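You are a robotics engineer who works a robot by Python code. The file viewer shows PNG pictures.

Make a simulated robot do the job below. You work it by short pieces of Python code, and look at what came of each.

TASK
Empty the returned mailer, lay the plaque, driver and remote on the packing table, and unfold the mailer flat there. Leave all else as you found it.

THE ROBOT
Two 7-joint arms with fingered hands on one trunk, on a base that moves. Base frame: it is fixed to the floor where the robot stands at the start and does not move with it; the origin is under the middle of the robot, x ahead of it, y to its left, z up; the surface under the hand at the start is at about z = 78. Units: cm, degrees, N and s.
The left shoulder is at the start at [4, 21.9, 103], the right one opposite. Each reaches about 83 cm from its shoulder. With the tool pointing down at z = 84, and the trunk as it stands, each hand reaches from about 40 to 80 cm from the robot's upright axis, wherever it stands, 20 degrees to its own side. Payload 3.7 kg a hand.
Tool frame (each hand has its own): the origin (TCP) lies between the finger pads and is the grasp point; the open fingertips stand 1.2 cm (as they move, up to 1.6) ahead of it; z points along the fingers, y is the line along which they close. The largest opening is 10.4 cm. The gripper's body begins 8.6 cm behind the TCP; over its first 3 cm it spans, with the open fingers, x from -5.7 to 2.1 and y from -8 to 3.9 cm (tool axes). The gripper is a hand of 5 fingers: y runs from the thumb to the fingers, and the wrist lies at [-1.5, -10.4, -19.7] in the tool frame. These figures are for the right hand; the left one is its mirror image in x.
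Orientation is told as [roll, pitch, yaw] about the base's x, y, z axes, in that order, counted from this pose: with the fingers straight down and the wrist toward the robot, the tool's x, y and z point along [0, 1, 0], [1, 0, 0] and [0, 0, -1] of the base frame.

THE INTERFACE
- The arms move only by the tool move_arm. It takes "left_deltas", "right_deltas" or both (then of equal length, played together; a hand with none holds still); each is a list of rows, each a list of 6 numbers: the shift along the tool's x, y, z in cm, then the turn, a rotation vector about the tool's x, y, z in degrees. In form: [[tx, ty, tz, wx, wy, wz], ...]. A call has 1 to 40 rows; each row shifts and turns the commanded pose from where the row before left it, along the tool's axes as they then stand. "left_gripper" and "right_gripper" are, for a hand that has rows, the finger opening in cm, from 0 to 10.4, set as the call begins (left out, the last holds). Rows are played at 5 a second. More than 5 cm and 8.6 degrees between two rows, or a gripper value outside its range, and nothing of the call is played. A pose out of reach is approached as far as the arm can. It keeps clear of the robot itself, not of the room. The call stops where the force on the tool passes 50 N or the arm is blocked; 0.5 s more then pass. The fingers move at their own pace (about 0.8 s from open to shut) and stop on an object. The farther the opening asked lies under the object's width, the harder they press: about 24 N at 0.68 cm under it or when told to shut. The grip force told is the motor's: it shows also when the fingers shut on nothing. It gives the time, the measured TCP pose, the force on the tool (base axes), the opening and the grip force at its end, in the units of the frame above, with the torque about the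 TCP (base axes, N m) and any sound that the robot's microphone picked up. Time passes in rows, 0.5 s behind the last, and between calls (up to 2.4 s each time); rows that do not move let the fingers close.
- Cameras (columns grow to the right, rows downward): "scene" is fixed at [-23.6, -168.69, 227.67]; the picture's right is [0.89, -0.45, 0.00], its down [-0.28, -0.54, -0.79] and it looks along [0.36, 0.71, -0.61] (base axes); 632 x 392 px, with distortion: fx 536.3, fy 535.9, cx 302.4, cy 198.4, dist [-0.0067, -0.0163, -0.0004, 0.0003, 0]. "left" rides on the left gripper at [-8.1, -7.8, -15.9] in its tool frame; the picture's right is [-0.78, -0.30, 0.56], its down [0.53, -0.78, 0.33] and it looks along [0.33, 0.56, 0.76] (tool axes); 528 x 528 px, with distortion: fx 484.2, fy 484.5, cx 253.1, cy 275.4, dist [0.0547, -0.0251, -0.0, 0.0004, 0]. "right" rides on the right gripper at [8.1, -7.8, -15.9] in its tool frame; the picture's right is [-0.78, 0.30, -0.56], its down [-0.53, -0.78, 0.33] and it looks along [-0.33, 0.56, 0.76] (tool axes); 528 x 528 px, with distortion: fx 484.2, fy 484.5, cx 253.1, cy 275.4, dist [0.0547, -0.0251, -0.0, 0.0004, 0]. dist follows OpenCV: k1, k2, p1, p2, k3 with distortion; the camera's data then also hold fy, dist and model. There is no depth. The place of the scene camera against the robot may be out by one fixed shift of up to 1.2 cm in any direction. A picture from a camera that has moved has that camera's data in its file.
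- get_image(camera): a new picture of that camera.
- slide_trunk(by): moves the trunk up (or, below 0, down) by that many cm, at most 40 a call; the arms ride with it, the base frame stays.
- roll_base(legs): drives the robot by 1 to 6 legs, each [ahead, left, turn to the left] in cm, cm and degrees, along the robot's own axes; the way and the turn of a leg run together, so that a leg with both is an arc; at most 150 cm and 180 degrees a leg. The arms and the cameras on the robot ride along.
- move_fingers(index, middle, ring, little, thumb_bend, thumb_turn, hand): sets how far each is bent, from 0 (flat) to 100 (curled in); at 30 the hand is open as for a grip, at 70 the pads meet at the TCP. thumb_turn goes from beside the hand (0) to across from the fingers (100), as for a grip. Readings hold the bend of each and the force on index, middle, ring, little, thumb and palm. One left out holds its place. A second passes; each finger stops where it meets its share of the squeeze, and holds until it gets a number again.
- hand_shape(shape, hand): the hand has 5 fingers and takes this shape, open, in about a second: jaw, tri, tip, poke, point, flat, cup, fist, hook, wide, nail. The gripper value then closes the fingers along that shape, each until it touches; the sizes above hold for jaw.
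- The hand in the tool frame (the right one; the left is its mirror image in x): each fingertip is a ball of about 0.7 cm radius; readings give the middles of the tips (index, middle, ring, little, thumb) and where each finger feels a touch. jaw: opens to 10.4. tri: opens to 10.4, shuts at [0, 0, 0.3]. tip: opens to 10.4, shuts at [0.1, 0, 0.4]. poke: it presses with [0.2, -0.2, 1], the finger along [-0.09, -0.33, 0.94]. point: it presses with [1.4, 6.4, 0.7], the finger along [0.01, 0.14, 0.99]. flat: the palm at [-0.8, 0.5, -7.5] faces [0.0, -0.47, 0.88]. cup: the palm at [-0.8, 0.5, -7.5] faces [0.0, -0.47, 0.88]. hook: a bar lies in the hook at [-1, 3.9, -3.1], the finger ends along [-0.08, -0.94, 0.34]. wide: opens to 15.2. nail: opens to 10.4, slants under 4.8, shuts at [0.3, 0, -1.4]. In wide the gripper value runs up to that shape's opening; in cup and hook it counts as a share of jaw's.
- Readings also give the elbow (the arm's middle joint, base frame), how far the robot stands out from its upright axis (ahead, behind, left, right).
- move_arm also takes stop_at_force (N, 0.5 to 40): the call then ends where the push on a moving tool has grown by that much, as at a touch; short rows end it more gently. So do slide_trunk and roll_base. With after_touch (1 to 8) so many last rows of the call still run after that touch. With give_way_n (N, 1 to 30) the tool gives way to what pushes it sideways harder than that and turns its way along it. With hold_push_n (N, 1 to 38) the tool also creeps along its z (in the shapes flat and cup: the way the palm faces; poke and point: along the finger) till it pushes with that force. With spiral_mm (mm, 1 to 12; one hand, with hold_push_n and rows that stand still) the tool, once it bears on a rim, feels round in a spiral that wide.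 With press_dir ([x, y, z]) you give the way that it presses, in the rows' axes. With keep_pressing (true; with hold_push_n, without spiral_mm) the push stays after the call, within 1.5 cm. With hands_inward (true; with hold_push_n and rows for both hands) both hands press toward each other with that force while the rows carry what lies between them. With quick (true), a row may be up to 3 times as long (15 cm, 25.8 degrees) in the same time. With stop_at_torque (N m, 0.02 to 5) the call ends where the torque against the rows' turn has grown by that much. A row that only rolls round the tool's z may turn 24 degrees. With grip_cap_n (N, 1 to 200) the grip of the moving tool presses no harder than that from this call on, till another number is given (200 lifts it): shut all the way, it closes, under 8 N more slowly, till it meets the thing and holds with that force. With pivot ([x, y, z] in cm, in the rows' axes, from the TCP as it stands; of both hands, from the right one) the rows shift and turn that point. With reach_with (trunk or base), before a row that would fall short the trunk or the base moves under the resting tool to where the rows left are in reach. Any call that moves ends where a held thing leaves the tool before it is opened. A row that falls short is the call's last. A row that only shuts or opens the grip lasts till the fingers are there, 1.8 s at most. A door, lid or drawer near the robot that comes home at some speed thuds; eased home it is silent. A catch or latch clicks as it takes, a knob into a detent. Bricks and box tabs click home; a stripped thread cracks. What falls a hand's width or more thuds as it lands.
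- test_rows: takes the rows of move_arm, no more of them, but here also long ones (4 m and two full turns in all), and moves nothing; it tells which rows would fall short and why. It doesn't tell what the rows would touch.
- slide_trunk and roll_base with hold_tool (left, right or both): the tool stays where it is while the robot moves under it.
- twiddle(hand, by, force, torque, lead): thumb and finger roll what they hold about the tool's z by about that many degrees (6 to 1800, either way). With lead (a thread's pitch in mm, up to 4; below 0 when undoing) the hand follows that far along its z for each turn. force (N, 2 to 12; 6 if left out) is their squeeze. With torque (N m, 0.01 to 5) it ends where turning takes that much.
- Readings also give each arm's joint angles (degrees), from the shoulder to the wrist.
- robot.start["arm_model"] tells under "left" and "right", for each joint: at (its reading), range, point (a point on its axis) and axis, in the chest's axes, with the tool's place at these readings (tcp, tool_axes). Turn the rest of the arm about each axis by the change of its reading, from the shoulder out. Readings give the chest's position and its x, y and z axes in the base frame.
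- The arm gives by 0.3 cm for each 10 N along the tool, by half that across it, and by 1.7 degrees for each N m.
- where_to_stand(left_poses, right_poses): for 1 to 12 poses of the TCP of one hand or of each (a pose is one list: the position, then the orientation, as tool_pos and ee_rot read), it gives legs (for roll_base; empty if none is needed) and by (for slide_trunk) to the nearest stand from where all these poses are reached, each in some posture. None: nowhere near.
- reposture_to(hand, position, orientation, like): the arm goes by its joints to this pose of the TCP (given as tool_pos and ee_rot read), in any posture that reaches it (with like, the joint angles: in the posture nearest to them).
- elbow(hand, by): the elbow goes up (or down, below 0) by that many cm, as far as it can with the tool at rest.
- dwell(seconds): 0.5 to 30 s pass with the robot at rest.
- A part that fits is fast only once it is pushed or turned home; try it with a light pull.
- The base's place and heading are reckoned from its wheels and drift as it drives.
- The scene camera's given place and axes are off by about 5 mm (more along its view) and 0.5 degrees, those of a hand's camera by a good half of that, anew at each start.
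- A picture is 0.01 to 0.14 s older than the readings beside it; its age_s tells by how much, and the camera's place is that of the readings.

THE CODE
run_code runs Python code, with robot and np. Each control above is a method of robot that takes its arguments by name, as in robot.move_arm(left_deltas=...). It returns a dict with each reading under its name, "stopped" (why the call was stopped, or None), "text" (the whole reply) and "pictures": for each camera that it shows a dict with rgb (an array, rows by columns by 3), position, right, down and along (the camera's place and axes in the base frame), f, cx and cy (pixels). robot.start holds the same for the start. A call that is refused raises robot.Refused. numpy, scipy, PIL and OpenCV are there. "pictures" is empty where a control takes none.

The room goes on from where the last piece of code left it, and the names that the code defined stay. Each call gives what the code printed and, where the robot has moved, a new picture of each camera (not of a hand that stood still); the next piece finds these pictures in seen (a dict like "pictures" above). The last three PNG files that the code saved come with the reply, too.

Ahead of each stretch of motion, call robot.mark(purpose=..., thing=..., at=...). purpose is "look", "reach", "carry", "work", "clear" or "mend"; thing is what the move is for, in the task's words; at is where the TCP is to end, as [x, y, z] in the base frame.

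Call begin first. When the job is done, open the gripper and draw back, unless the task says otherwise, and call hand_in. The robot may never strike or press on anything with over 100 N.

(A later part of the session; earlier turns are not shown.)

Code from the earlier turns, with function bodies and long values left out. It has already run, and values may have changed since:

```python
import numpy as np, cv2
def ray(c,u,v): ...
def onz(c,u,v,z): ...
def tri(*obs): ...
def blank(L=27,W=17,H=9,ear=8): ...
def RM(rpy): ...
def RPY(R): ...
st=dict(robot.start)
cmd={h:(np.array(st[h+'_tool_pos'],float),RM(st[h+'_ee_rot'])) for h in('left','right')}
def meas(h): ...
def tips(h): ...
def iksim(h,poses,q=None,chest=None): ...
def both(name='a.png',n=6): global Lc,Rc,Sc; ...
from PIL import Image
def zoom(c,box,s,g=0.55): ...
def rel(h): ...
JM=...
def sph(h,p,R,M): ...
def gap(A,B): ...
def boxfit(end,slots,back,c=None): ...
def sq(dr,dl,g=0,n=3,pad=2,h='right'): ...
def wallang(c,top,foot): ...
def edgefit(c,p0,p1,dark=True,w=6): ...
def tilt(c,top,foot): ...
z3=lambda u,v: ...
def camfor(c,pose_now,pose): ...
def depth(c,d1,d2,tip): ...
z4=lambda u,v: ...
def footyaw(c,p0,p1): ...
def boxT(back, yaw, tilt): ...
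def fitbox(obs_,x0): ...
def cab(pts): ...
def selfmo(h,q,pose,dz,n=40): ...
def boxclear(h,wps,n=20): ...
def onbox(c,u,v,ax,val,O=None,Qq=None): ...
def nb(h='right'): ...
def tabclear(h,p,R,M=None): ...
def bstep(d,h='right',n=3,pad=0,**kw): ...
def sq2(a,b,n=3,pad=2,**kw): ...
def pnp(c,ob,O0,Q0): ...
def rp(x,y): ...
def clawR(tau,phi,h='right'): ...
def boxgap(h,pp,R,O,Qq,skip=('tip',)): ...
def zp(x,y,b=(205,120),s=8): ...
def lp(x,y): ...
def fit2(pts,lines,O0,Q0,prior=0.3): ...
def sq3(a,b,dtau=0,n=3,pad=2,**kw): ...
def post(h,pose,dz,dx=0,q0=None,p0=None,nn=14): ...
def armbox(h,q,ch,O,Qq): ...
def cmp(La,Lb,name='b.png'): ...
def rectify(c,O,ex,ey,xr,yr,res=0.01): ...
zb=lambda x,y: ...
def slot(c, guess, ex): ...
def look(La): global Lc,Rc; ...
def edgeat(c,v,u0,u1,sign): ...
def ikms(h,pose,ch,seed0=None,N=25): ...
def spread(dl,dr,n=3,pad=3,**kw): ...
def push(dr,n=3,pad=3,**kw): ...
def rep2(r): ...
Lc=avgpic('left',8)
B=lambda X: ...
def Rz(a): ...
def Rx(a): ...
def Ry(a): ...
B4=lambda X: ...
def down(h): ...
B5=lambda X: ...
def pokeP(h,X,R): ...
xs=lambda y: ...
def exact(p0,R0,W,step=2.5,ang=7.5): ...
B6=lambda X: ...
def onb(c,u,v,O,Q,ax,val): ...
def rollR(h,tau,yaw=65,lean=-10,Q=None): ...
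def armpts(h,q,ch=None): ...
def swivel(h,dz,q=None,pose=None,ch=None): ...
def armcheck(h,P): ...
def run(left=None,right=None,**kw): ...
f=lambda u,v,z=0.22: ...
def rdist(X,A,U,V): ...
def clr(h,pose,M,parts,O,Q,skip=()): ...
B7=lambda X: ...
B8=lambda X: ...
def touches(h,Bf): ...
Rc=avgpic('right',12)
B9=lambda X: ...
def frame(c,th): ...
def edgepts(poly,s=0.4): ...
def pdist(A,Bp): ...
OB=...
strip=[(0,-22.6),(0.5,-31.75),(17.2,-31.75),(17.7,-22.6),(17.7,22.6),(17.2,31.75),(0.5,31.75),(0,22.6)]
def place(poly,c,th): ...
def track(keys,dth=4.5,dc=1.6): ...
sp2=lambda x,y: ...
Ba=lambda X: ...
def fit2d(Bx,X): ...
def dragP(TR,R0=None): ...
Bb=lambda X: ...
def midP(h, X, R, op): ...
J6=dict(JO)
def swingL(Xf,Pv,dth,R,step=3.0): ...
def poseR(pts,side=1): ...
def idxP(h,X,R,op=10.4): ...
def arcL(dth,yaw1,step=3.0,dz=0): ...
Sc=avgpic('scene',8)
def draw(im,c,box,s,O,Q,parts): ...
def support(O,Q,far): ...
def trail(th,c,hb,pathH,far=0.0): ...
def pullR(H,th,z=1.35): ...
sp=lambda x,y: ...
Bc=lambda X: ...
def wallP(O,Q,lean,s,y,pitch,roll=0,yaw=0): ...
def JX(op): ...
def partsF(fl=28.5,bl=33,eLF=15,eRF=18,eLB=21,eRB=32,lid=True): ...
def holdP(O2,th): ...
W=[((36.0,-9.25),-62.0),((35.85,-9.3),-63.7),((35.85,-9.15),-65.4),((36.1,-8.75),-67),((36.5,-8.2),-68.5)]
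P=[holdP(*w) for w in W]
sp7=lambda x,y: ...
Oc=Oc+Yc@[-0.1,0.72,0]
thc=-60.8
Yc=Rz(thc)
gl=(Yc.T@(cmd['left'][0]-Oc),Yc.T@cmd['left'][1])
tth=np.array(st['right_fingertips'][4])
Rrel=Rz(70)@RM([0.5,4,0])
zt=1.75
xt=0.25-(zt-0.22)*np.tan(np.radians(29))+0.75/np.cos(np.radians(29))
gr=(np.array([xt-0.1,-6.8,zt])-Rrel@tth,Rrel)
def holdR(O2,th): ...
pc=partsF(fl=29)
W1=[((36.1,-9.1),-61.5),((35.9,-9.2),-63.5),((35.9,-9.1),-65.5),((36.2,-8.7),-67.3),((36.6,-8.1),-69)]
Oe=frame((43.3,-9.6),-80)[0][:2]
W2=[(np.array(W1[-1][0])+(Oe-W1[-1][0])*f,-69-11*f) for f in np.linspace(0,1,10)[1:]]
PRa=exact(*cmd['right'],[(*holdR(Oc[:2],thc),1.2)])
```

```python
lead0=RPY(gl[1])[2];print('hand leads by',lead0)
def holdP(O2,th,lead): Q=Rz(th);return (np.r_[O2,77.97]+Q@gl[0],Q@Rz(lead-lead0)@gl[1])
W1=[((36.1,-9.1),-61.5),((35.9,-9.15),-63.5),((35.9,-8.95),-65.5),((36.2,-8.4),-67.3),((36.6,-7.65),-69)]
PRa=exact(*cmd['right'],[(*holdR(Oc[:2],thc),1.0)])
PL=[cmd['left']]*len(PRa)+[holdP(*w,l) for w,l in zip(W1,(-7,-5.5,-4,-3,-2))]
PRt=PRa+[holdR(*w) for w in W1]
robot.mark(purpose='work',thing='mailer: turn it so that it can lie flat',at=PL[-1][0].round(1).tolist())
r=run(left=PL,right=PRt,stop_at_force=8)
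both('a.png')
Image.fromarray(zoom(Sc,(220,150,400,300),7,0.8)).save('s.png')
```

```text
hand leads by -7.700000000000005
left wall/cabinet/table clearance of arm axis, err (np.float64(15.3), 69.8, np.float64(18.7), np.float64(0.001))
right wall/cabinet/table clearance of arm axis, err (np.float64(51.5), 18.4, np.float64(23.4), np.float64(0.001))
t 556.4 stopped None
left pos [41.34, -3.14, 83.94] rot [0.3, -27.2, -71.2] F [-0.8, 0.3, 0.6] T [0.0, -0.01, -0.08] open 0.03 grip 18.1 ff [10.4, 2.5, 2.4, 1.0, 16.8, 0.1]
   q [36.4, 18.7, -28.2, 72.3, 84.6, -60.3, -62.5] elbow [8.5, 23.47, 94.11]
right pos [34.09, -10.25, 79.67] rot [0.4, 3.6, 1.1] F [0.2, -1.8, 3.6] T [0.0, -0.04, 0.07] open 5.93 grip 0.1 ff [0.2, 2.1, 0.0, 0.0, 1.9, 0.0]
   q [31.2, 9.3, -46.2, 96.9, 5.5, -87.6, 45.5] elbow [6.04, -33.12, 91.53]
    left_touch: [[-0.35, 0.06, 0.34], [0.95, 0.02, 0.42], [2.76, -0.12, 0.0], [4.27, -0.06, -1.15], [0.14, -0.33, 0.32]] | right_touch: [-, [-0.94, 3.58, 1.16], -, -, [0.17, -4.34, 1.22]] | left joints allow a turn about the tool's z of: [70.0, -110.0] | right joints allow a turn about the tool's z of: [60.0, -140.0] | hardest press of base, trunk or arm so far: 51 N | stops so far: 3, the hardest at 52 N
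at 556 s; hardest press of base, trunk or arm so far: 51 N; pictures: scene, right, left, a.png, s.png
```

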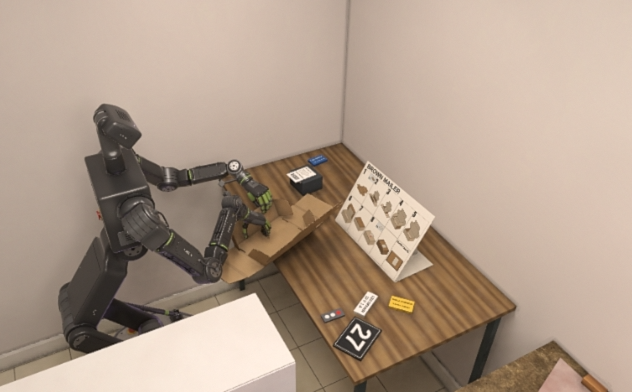

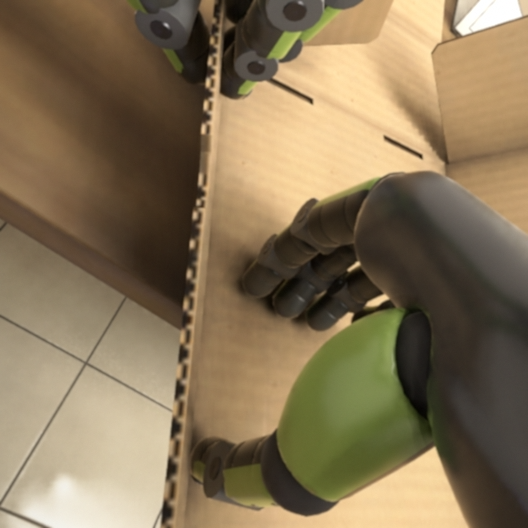

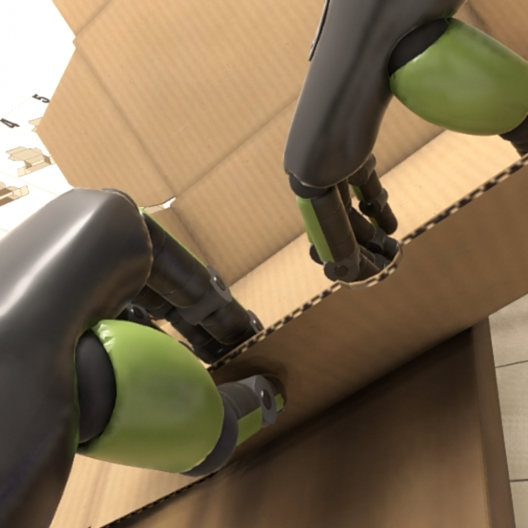

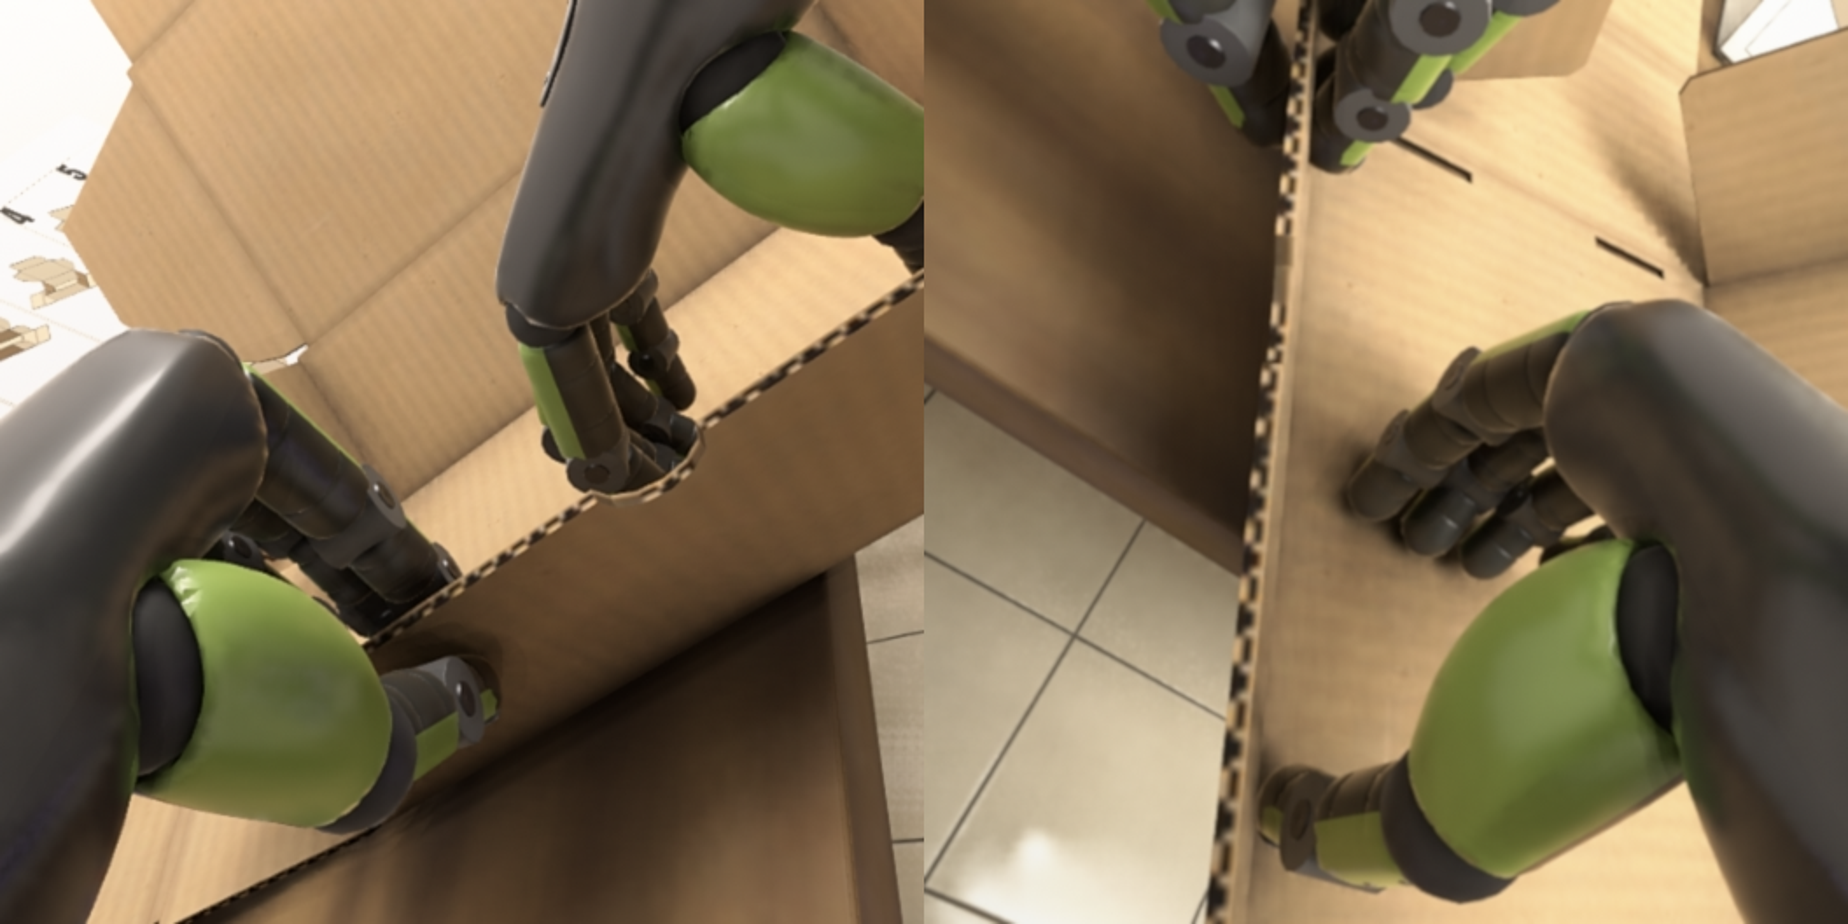

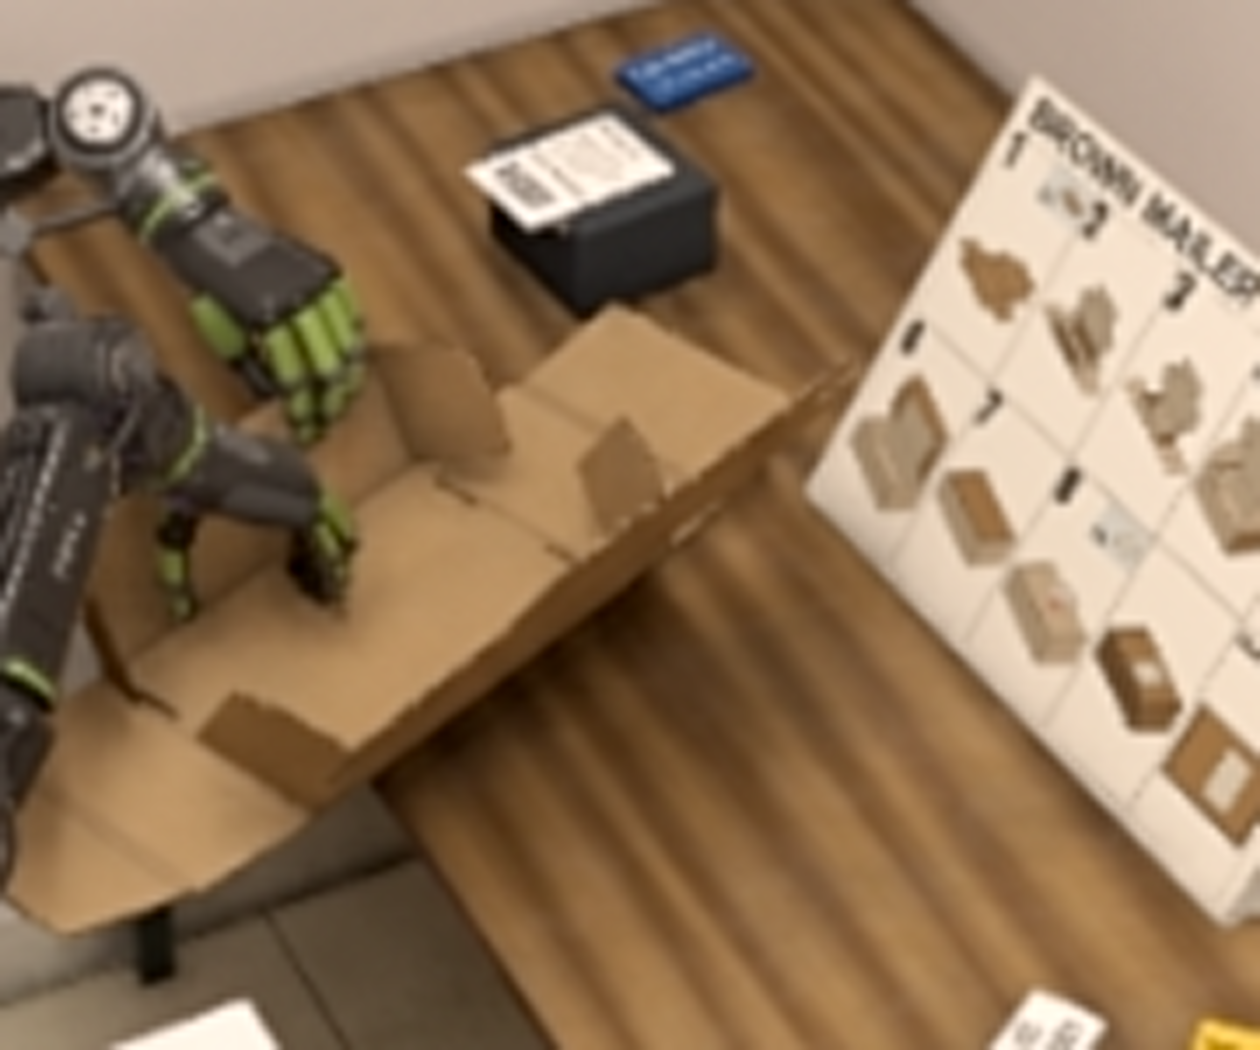

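```python
X=[onz(Rc,*rp(*p),78.19) for p in ((1471,178),(1597,240),(1663,273))]
O_,Q_,th_,e=fit2d([(6.1,12.95),(11.6,12.95),(15.1,12.95)],X);print(O_,th_,e)
print([onb(Rc,*rp(*p),O_,Q_,2,8.05) for p in ((1303,20),(1283,230),(1270,380),(1218,900))])
print([onb(Rc,*rp(*p),O_,Q_,2,0.22) for p in ((1290,360),(1252,720),(1705,288))])
X,e=tri((Lc,*lp(590,493)),(Rc,*rp(1283,232)));print(Q_.T@(X-O_),e)
print((Q_.T@(meas('left')[0]-O_)).round(2),[(Q_.T@(t-O_)).round(2) for t in tips('right')])
print('card corner',onz(Rc,*rp(1718,58),77.97))
```

```text
[36.75 -8.   77.97] -68.2971407279084 0.22950275930201514
[array([-4.17,  5.84,  8.05]), array([-4.23,  1.51,  8.05]), array([-4.24, -1.08,  8.05]), array([-4.33, -7.77,  8.05])]
[array([-0.26,  4.11,  0.22]), array([-0.52, -5.02,  0.22]), array([17.74, 13.21,  0.22])]
[-4.34  1.25  8.25] [0.05, 0.05]
[-2.81  6.06  5.97] [array([1.9 , 0.33, 1.13]), array([ 3.51, -0.3 ,  1.05]), array([ 5.14, -0.77,  1.48]), array([ 6.62, -1.01,  2.59]), array([-0.09, -6.92,  1.67])]
card corner [ 70.04 -17.47  77.97]
at 556 s; hardest press of base, trunk or arm so far: 51 N; pictures: none, as the robot has not moved
```

```python
gr=(gr[0]+[-0.15,0,0.35],gr[1])
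Oe=np.array([41.6,-0.6])
W2=[(np.array(W1[-1][0])+(Oe-W1[-1][0])*f,-69-11.4*f,-2+4*f) for f in np.linspace(0,1,9)[1:]]
PL=[holdP(*w) for w in W2];PRt=[holdR(*w[:2]) for w in W2]
print(iksim('left',PL)[-1])
robot.mark(purpose='work',thing='mailer: turn it so that it can lie flat',at=PL[-1][0].round(1).tolist())
r=run(left=PL,right=PRt,stop_at_force=8)
both('a.png')
Image.fromarray(zoom(Sc,(200,140,400,300),7,0.8)).save('s.png')
```

```text
(array([ 56.06,  13.8 , -25.9 ,  31.31,  93.65, -75.54, -89.78]), array([ 16.1 ,  21.19, 101.69]), np.float64(0.00011108522793793957))
left wall/cabinet/table clearance of arm axis, err (np.float64(15.8), 72.1, np.float64(18.6), np.float64(0.0))
right wall/cabinet/table clearance of arm axis, err (np.float64(42.0), 22.1, np.float64(23.2), np.float64(0.0))
t 560.5 stopped None
left pos [47.34, 3.08, 83.95] rot [0.0, -27.0, -78.7] F [-0.2, 2.2, 0.3] T [0.12, -0.08, -0.28] open 0.03 grip 18.1 ff [7.0, 0.7, 2.4, 5.6, 17.5, 0.0]
   q [55.3, 14.1, -25.4, 33.6, 93.0, -75.7, -88.6] elbow [15.8, 21.53, 101.16]
right pos [38.66, -2.42, 80.17] rot [0.4, 4.1, -10.3] F [-0.1, -1.5, 0.7] T [0.0, 0.06, 0.07] open 5.97 grip 0.0 ff [0.0, 0.0, 0.1, 0.1, 1.9, 0.0]
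   q [42.7, -5.2, -52.0, 74.1, 1.7, -88.1, 60.1] elbow [11.22, -24.97, 94.88]
    left_touch: [[-0.84, -0.25, 0.34], [1.07, -0.21, 0.3], [2.82, -0.1, -0.08], [4.34, -0.12, -1.26], [-0.12, -0.51, 0.34]] | right_touch: [-, -, -, -, [0.34, -4.27, 1.2]] | left joints allow a turn about the tool's z of: [0.0, -190.0] | right joints allow a turn about the tool's z of: [30.0, -110.0] | hardest press of base, trunk or arm so far: 51 N | stops so far: 3, the hardest at 52 N
at 561 s; hardest press of base, trunk or arm so far: 51 N; pictures: scene, right, left, a.png, s.png
```

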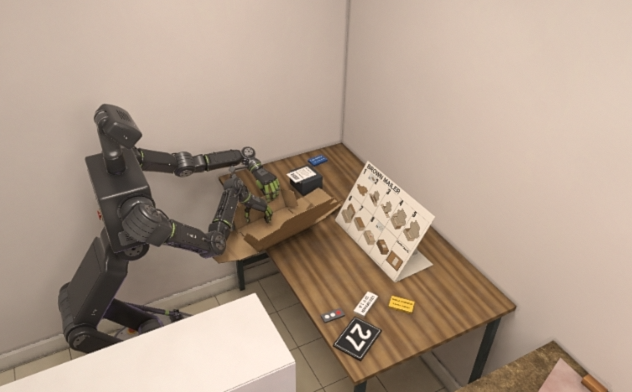

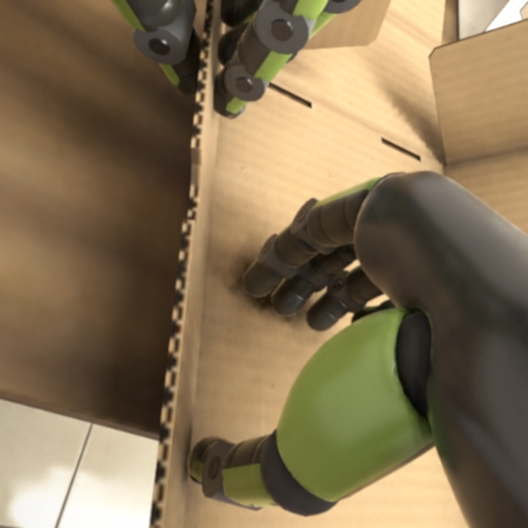

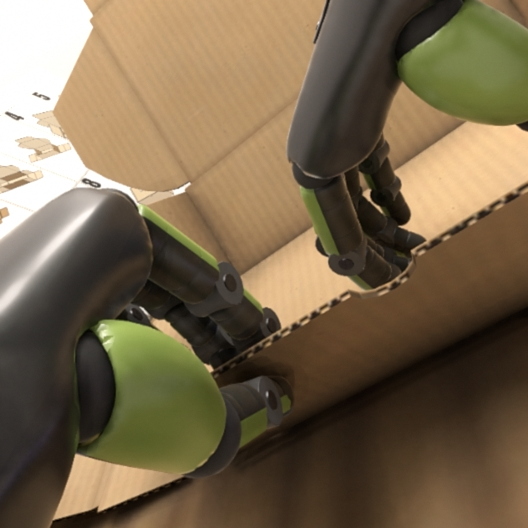

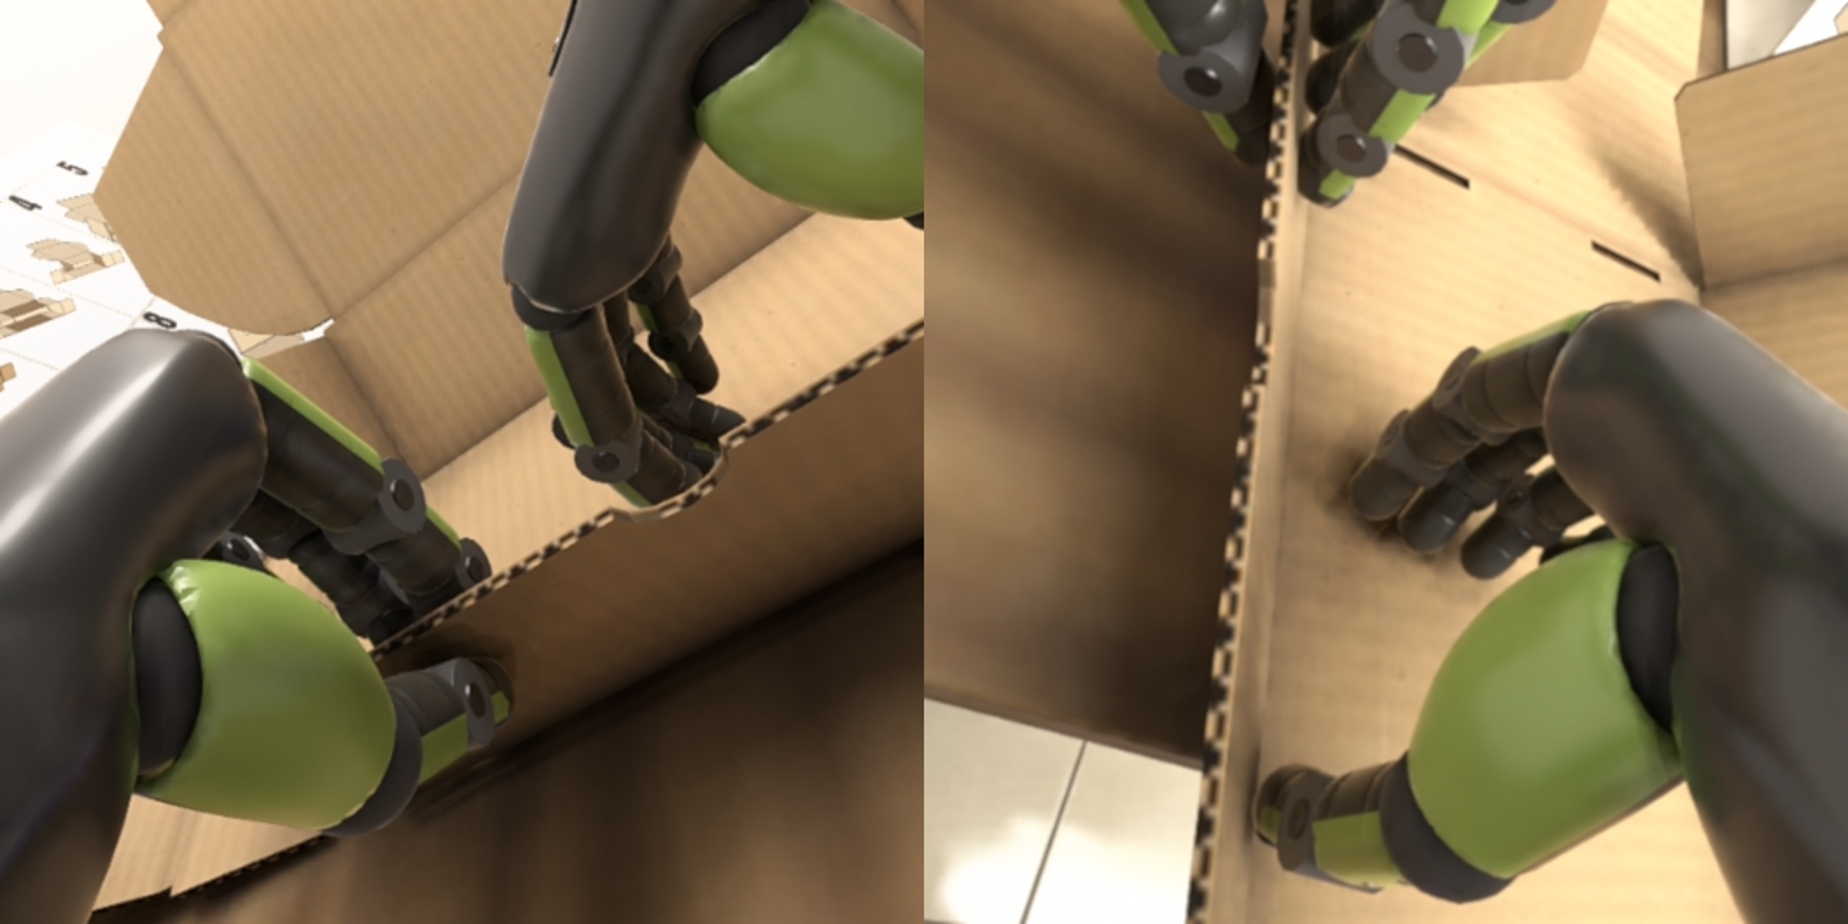

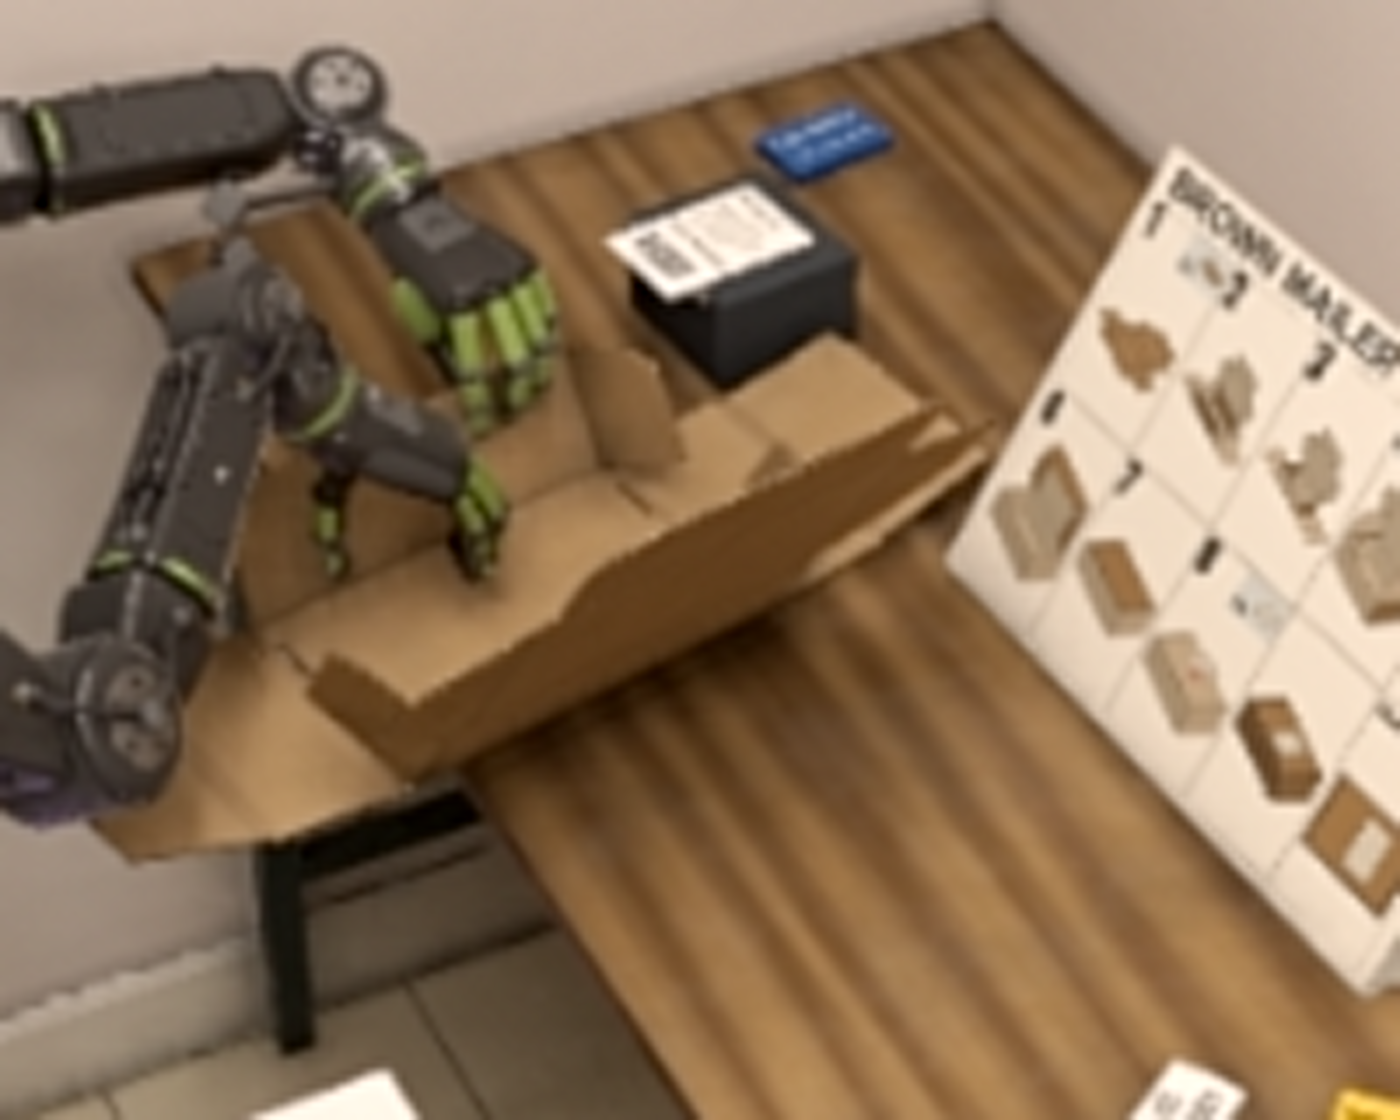

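```python
X=[onz(Rc,*rp(*p),78.19) for p in ((1468,184),(1593,244),(1659,277))]
O_,Q_,th_,e=fit2d([(6.1,12.95),(11.6,12.95),(15.1,12.95)],X);print(O_,th_,e)
print([onb(Rc,*rp(*p),O_,Q_,2,8.05) for p in ((1290,20),(1268,250),(1252,400),(1197,900))])
print([onb(Rc,*rp(*p),O_,Q_,2,0.22) for p in ((1293,400),(1262,720),(1702,290))])
print('table edge',[onz(Rc,*rp(*p),77.97).round(2) for p in ((930,688),(1200,757))])
print('card corner',onz(Rc,*rp(1728,66),77.97).round(1))
print('crease1 front',onz(Lc,*lp(172,893),78.19).round(2),'edge',onz(Lc,*lp(330,838),78.19).round(2))
c_=(O_+Q_@[8.85,0,0])[:2];print('centre',c_)
# lid outline from the left camera, on the leaning plane
nb=Q_@np.array([-np.cos(np.radians(33)),0,np.sin(np.radians(33))])
def onpl(c,u,v,A,n): o,d=ray(c,u,v);return o+d*((A-o)@n)/(d@n)
A=O_+Q_@[17.6,0,0.15];ub=Q_@np.array([np.sin(np.radians(33)),0,np.cos(np.radians(33))])
for p in ((333,320),(270,334),(150,292),(95,197),(163,45),(160,35),(410,475)):
    Y=onpl(Lc,*lp(*p),A,nb)-A;print(p,round(Y@ub+17.6,1),round(Y@Q_[:,1],1))
for k,poly in enumerate(blank(26.8,17.7,9,8.9)):
    A_=poly@Q_[:2,:2].T+c_;print(k,{n:pdist(A_,OB[n]) for n in OB},A_.min(0).round(1),A_.max(0).round(1))
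```

```text
[41.88 -0.65 77.97] -79.6058528729661 0.26612149113545325
[array([-4.4 ,  6.22,  8.05]), array([-4.41,  1.37,  8.05]), array([-4.44, -1.3 ,  8.05]), array([-4.51, -7.96,  8.05])]
[array([-0.07,  3.1 ,  0.22]), array([-0.21, -5.12,  0.22]), array([17.85, 13.31,  0.22])]
table edge [array([35.65,  5.43, 77.97]), array([35.71, -0.23, 77.97])]
card corner [ 73.1 -17.3  78. ]
crease1 front [65.2   2.85 78.19] edge [57.22  2.64 78.19]
centre [43.48 -9.36]
(333, 320) 26.4 12.2
(270, 334) 27.9 15.5
(150, 292) 33.8 20.2
(95, 197) 39.8 20.0
(163, 45) 42.9 12.1
(160, 35) 43.4 12.0
(410, 475) 17.9 13.1
0 {'printer': 1.3, 'card': 2.0, 'goods': 38.0} [ 10.  -23.9] [76.9  5.2]
1 {'printer': 2.2, 'card': 20.0, 'goods': 55.7} [19.  -4.6] [63.1 12.1]
2 {'printer': 19.9, 'card': 2.4, 'goods': 29.0} [ 23.8 -30.8] [ 67.9 -14.2]
3 {'printer': 31.0, 'card': 2.1, 'goods': 4.2} [ 28.1 -53.8] [ 69.2 -24.7]
at 561 s; hardest press of base, trunk or arm so far: 51 N; pictures: none, as the robot has not moved
```

```python
thc=-80.0;Yc=Rz(thc);Oc=np.array([41.85,-0.6,77.97])
def onwall(lean,s,y,off):  # ball centre on the front wall's inner face
    a=np.radians(lean);return Oc+Yc@(np.array([0,y,0.15])+s*np.array([-np.sin(a),0,np.cos(a)])+off*np.array([np.cos(a),0,np.sin(a)]))
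print([Bc(t) for t in tips('left')])
seq=[(30,1.1,23,2.5,7.2),(30,1.4,18,5.2,7.1),(31,1.4,13,8,6.9),(33,1.0,9,10.4,6.7),(40,0.82,6,10.4,6.5),(48,0.82,4,10.4,6.3),(56,0.82,2,10.4,6.1),(64,0.82,0,10.4,5.9),(72,0.82,-2,10.4,5.7),(80,0.82,-4,10.4,5.6),(85,0.82,-5,10.4,5.5)]
PL=[]
for i,(ln,off,pit,op,y) in enumerate(seq):
    R=Yc@Rz(1.5+i*0.6)@Ry(-pit)@RM([0,0,0]);p=midP('left',onwall(ln,6.3,y,off),R,op);PL.append(p)
    S=sph('left',*p,JX(op));pcs=partsF(fl=ln,eLF=15)
    print(i,Bc(p[0]),'thumb z',Bc(S['t'][0])[2],clr('left',p,JX(op),pcs,Oc,Yc,skip='imr'),gap(S,sph('right',*cmd['right'],J6))[0])
print(armcheck('left',PL),iksim('left',PL)[-1])
```

```text
[array([-2.26,  5.23,  5.72]), array([-2.12,  7.19,  5.98]), array([-2.38,  8.9 ,  6.16]), array([-3.02, 10.36,  7.13]), array([-3.44,  5.92,  5.29])]
0 [-4.22  6.05  5.8 ] thumb z 4.74 (0.4, 'l', 'front') (4.0, 'iP', 'iM')
1 [-5.26  5.88  5.72] thumb z 4.33 (0.7, 'l', 'front') (4.0, 'i', 'iP')
2 [-6.75  5.58  5.66] thumb z 4.29 (0.8, 'l', 'front') (3.9, 'i', 'iP')
3 [-8.5   5.26  5.52] thumb z 4.38 (0.7, 'l', 'front') (4.2, 'i', 'iP')
4 [-9.33  4.99  5.36] thumb z 4.53 (0.9, 'l', 'front') (4.7, 'cam', 'cam')
5 [-10.03   4.73   5.04] thumb z 4.42 (1.2, 'l', 'front') (4.7, 'cam', 'cam')
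6 [-10.64   4.47   4.62] thumb z 4.21 (1.6, 'l', 'front') (4.6, 'cam', 'cam')
7 [-11.14   4.21   4.13] thumb z 3.93 (1.8, 'l', 'front') (4.4, 'cam', 'cam')
8 [-11.54   3.95   3.57] thumb z 3.57 (2.1, 'l', 'front') (4.0, 'cam', 'cam')
9 [-11.82   3.8    2.95] thumb z 3.17 (2.3, 'l', 'front') (3.6, 'cam', 'cam')
10 [-11.93   3.64   2.52] thumb z 2.84 (2.3, 'l', 'front') (3.3, 'cam', 'cam')
(np.float64(12.5), 72.0, np.float64(19.8), np.float64(0.001)) (array([ 52.05,  25.54, -40.09,  57.48,  72.5 , -76.5 , -59.33]), array([ 13.56,  27.01, 100.55]), np.float64(0.00027319631690509035))
at 561 s; hardest press of base, trunk or arm so far: 51 N; pictures: none, as the robot has not moved
```

```python
p,R=cmd['right']
robot.mark(purpose='work',thing='mailer: hold its floor down',at=(p+Yc@[1,0,-0.3]).round(1).tolist())
r=run(right=exact(p,R,[(p+Yc@[1.0,0,-0.15],R,0.5)]))
r=run(right=[cmd['right']],pad=3,hold_push_n=5,keep_pressing=True,press_dir=down('right'))
print(touches('right',Bc))
robot.mark(purpose='work',thing="mailer: unfold the front wall",at=PL[-1][0].round(1).tolist())
r=run(left=PL,left_gripper=10.4,grip_cap_n=200)
print(touches('left',Bc),touches('right',Bc))
both('a.png')
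Image.fromarray(zoom(Sc,(200,140,400,300),7,0.8)).save('s.png')
```

```text
right wall/cabinet/table clearance of arm axis, err (np.float64(42.3), 27.8, np.float64(23.0), np.float64(0.0))
t 561.6 stopped None
left pos [47.25, 2.95, 83.94] rot [0.0, -27.0, -78.7] F [-0.7, -0.1, -1.1] T [0.06, -0.11, -0.17] open 0.03 grip 18.0 ff [7.5, 1.0, 2.0, 4.5, 15.4, 0.0]
   q [55.2, 14.1, -25.4, 33.7, 93.0, -75.6, -88.5] elbow [15.8, 21.53, 101.16]
right pos [38.97, -3.52, 79.99] rot [0.5, 4.0, -10.3] F [0.5, 0.3, 1.1] T [-0.02, 0.02, 0.01] open 5.97 grip 0.0 ff [0.0, 0.0, 0.1, 0.0, 0.9, 0.0]
   q [45.5, -1.5, -56.9, 75.0, 7.1, -87.3, 63.9] elbow [12.25, -27.01, 95.92]
    left_touch: [[-0.58, -0.02, 0.37], [1.17, -0.12, 0.43], [2.74, -0.07, -0.01], [4.35, -0.19, -1.26], [-0.01, -0.43, 0.33]] | right_touch: [-, -, -, -, [0.51, -4.19, 1.21]] | right joints allow a turn about the tool's z of: [40.0, -120.0] | hardest press of base, trunk or arm so far: 51 N | stops so far: 3, the hardest at 52 N
right wall/cabinet/table clearance of arm axis, err (np.float64(43.0), 26.9, np.float64(23.0), np.float64(0.0))
t 562.6 stopped None
left pos [47.23, 2.98, 83.94] rot [0.0, -27.0, -78.7] F [0.0, -0.5, -0.2] T [0.1, -0.1, -0.19] open 0.03 grip 18.0 ff [6.8, 0.9, 2.9, 4.3, 15.4, 0.1]
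   q [55.1, 14.1, -25.4, 33.7, 93.0, -75.6, -88.6] elbow [15.8, 21.53, 101.16]
right pos [38.99, -3.4, 79.79] rot [0.4, 3.8, -10.1] F [1.8, -0.6, 3.7] T [-0.01, -0.07, 0.08] open 5.98 grip 0.0 ff [0.2, 2.4, 0.0, 0.0, 1.6, 0.1]
   q [45.3, -1.6, -57.0, 74.7, 6.7, -86.8, 64.0] elbow [12.25, -26.9, 95.81]
    left_touch: [[-0.71, -0.07, 0.41], [1.09, -0.14, 0.4], [2.85, -0.13, 0.05], [4.26, -0.24, -1.14], [-0.03, -0.44, 0.33]] | right_touch: [-, [-0.94, 3.62, 1.24], -, -, [0.35, -4.32, 1.21]] | right joints allow a turn about the tool's z of: [40.0, -110.0] | hardest press of base, trunk or arm so far: 51 N | stops so far: 3, the hardest at 52 N
[(1, 2.4, [4.35, -0.31, 0.34]), (4, 1.6, [0.42, -7.3, 0.9])]
left wall/cabinet/table clearance of arm axis, err (np.float64(12.5), 72.0, np.float64(19.8), np.float64(0.001))
t 565.3 stopped None
left pos [43.28, 11.6, 80.37] rot [0.4, 4.5, -72.8] F [0.3, -1.8, 1.2] T [-0.14, -0.07, 0.04] open 10.26 grip 0.1 ff [0.0, 1.9, 0.0, 0.0, 0.1, 0.0]
   q [51.3, 25.3, -39.0, 57.9, 71.9, -76.4, -59.9] elbow [13.28, 26.84, 100.11]
right pos [38.82, -3.17, 79.83] rot [0.6, 3.5, -10.7] F [-1.2, -0.2, 5.4] T [-0.08, -0.15, -0.01] open 5.97 grip 0.0 ff [0.0, 5.1, 0.0, 0.0, 0.1, 0.0]
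   q [45.2, -1.8, -57.1, 74.5, 6.3, -86.8, 64.5] elbow [12.41, -26.66, 96.09]
    left_touch: [-, [0.9, 6.04, 1.21], -, -, -] | right_touch: [-, [-1.01, 3.59, 1.2], -, -, -] | left joints allow a turn about the tool's z of: [30.0, -180.0] | hardest press of base, trunk or arm so far: 51 N | stops so far: 3, the hardest at 52 N
[(1, 1.9, [-6.0, 5.17, 0.73])] [(1, 5.1, [4.18, -0.5, 0.43])]
at 565 s; hardest press of base, trunk or arm so far: 51 N; pictures: scene, right, left, a.png, s.png
```

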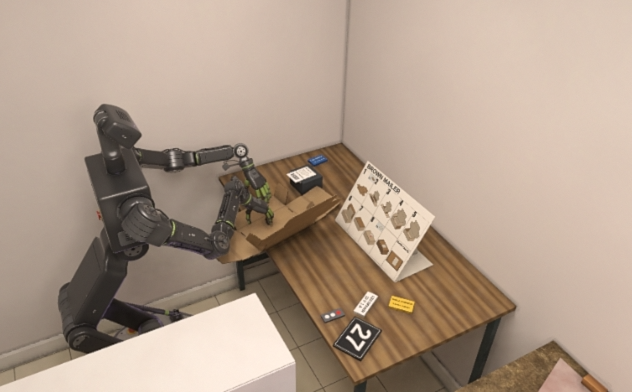

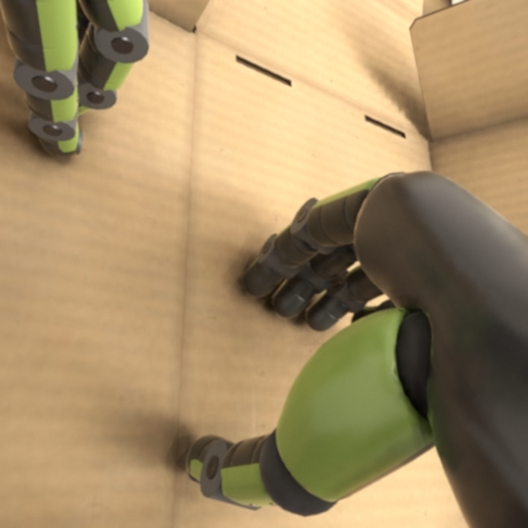

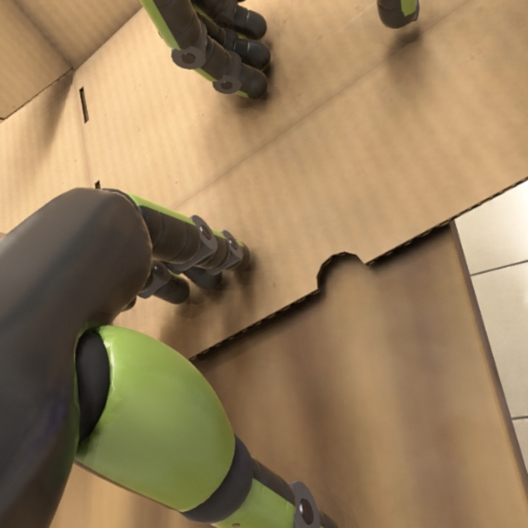

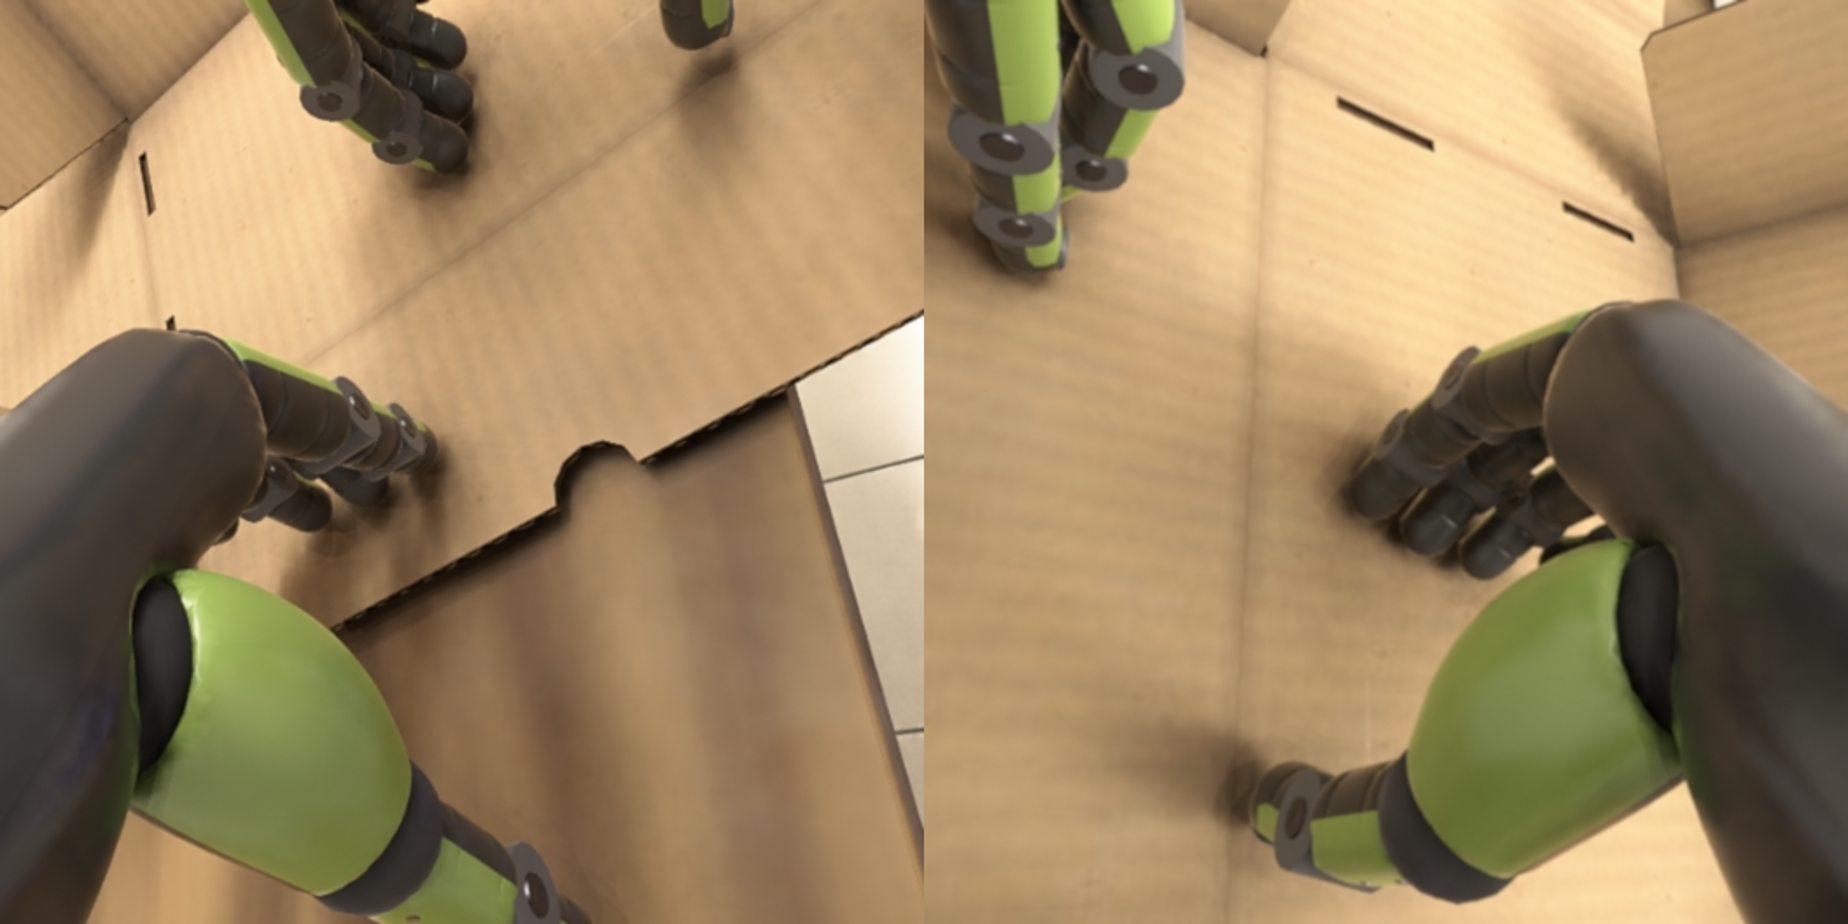

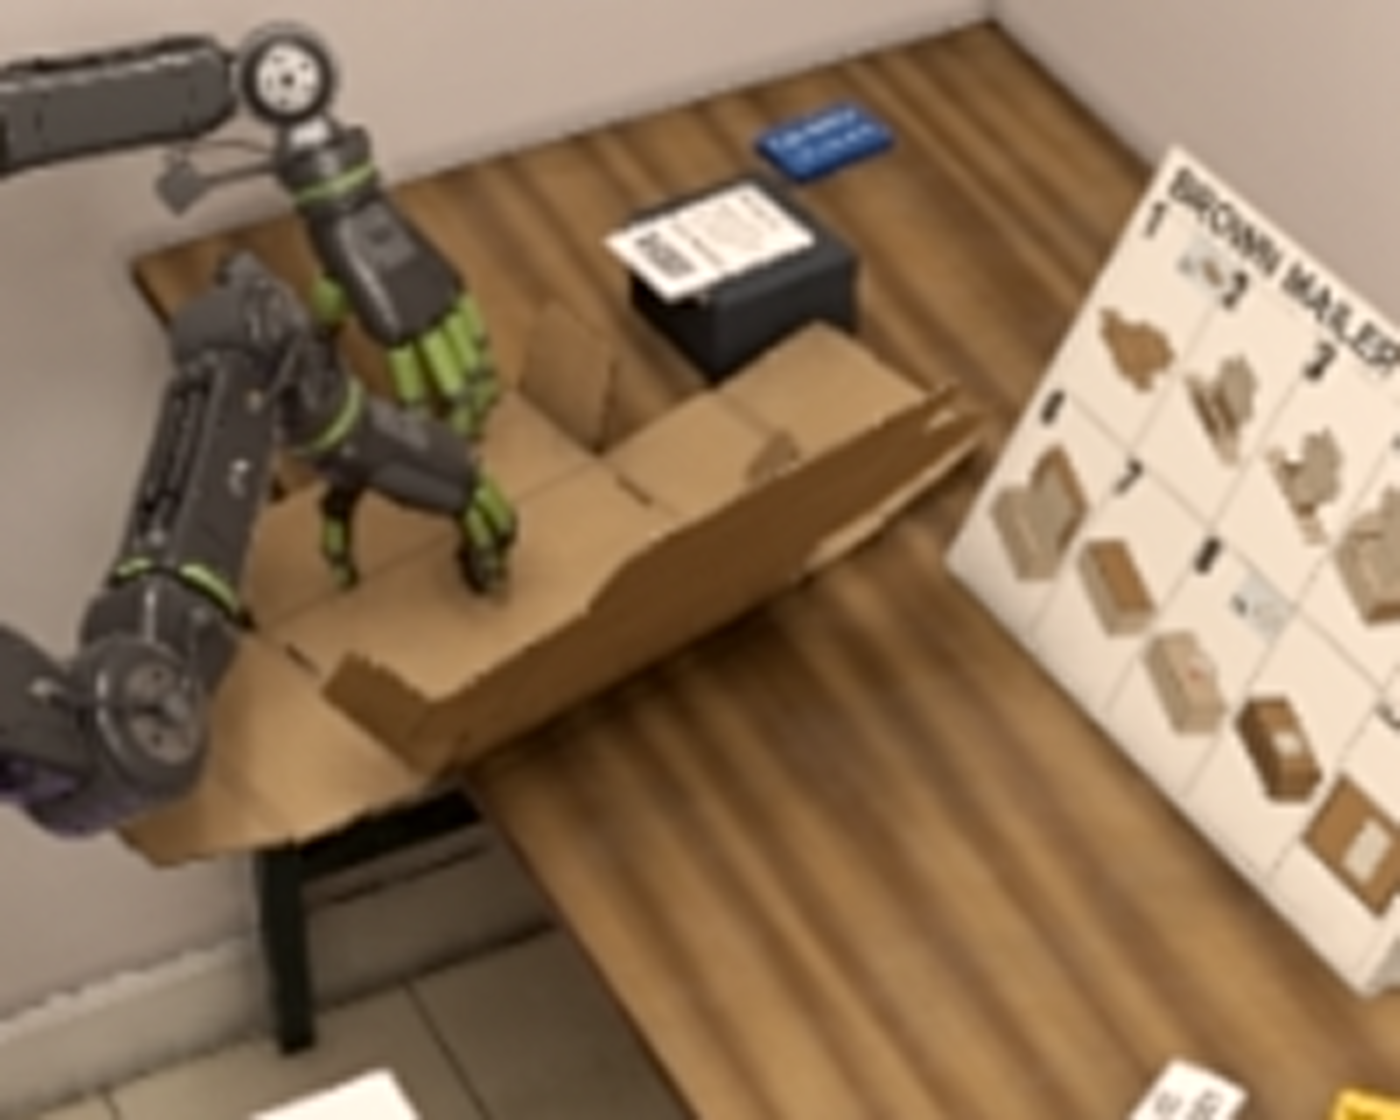

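```python
def poseS(pts):
    X=[onz(Rc,*rp(*p),78.19) for p in pts]
    return fit2d([(2.6,12.95),(6.1,12.95),(11.6,12.95),(15.1,12.95)],X)
O_,Q_,th_,e=poseS(((1338,101),(1433,146),(1564,206),(1633,237)));print(O_,th_,e)
a,b=[onz(Rc,*rp(*p),78.19) for p in ((1268,70),(1232,900))];print('front crease dir',np.degrees(np.arctan2(*(a-b)[1::-1]))-90,(Q_.T@(a-O_)).round(2),(Q_.T@(b-O_)).round(2))
print('wall edge',[onb(Lc,*lp(*p),O_,Q_,2,0.95) for p in ((335,625),(556,503),(642,460),(922,312))])
c_=(O_+Q_@[8.85,0,0])[:2];print('centre',c_)
OB['card']=[(70,-17),(72.8,-58),(92,-56.6),(88.8,-15.7)]
for k,poly in enumerate(blank(26.8,17.7,9,8.9)):
    A_=poly@Q_[:2,:2].T+c_;print(k,{n:pdist(A_,OB[n]) for n in OB},A_.min(0).round(1),A_.max(0).round(1))
sp7=lambda x,y:(200+(x+0.5)/7-0.5,140+(y+0.5)/7-0.5)
print('flap corner',[onz(Sc,*sp7(820,322),z).round(1) for z in (80,80.5,81,81.5)],'crease1',[onz(Sc,*sp7(722,390),z).round(1) for z in (78.3,79)],'printer',onz(Sc,*sp7(720,383),77.97).round(1),onz(Sc,*sp7(857,325),77.97).round(1))
```

```text
[42.03 -0.47 77.97] -77.36176022863498 0.251312885829419
front crease dir -77.25232688296612 [-0.01 12.89  0.22] [ 0.04 -8.93  0.22]
wall edge [array([-9.12,  8.01,  0.95]), array([-9.09,  0.93,  0.95]), array([-9.17, -1.35,  0.95]), array([-9.23, -7.53,  0.95])]
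centre [43.97 -9.11]
0 {'printer': -0.1, 'card': 4.5, 'goods': 37.6} [ 10.4 -24.8] [77.5  6.6]
1 {'printer': 2.1, 'card': 22.3, 'goods': 55.3} [19.  -5.2] [63.1 13. ]
2 {'printer': 18.8, 'card': 1.4, 'goods': 28.6} [ 24.8 -31.3] [ 68.9 -13. ]
3 {'printer': 29.9, 'card': 0.5, 'goods': 4.3} [ 29.7 -53.6] [ 70.7 -23.8]
flap corner [array([73.5,  7.8, 80. ]), array([73.2,  7.2, 80.5]), array([72.9,  6.6, 81. ]), array([72.5,  6. , 81.5])] crease1 [array([65.3,  6.1, 78.3]), array([64.9,  5.3, 79. ])] printer [65.8  7.2 78. ] [76.9  8.8 78. ]
at 565 s; hardest press of base, trunk or arm so far: 51 N; pictures: none, as the robot has not moved
```

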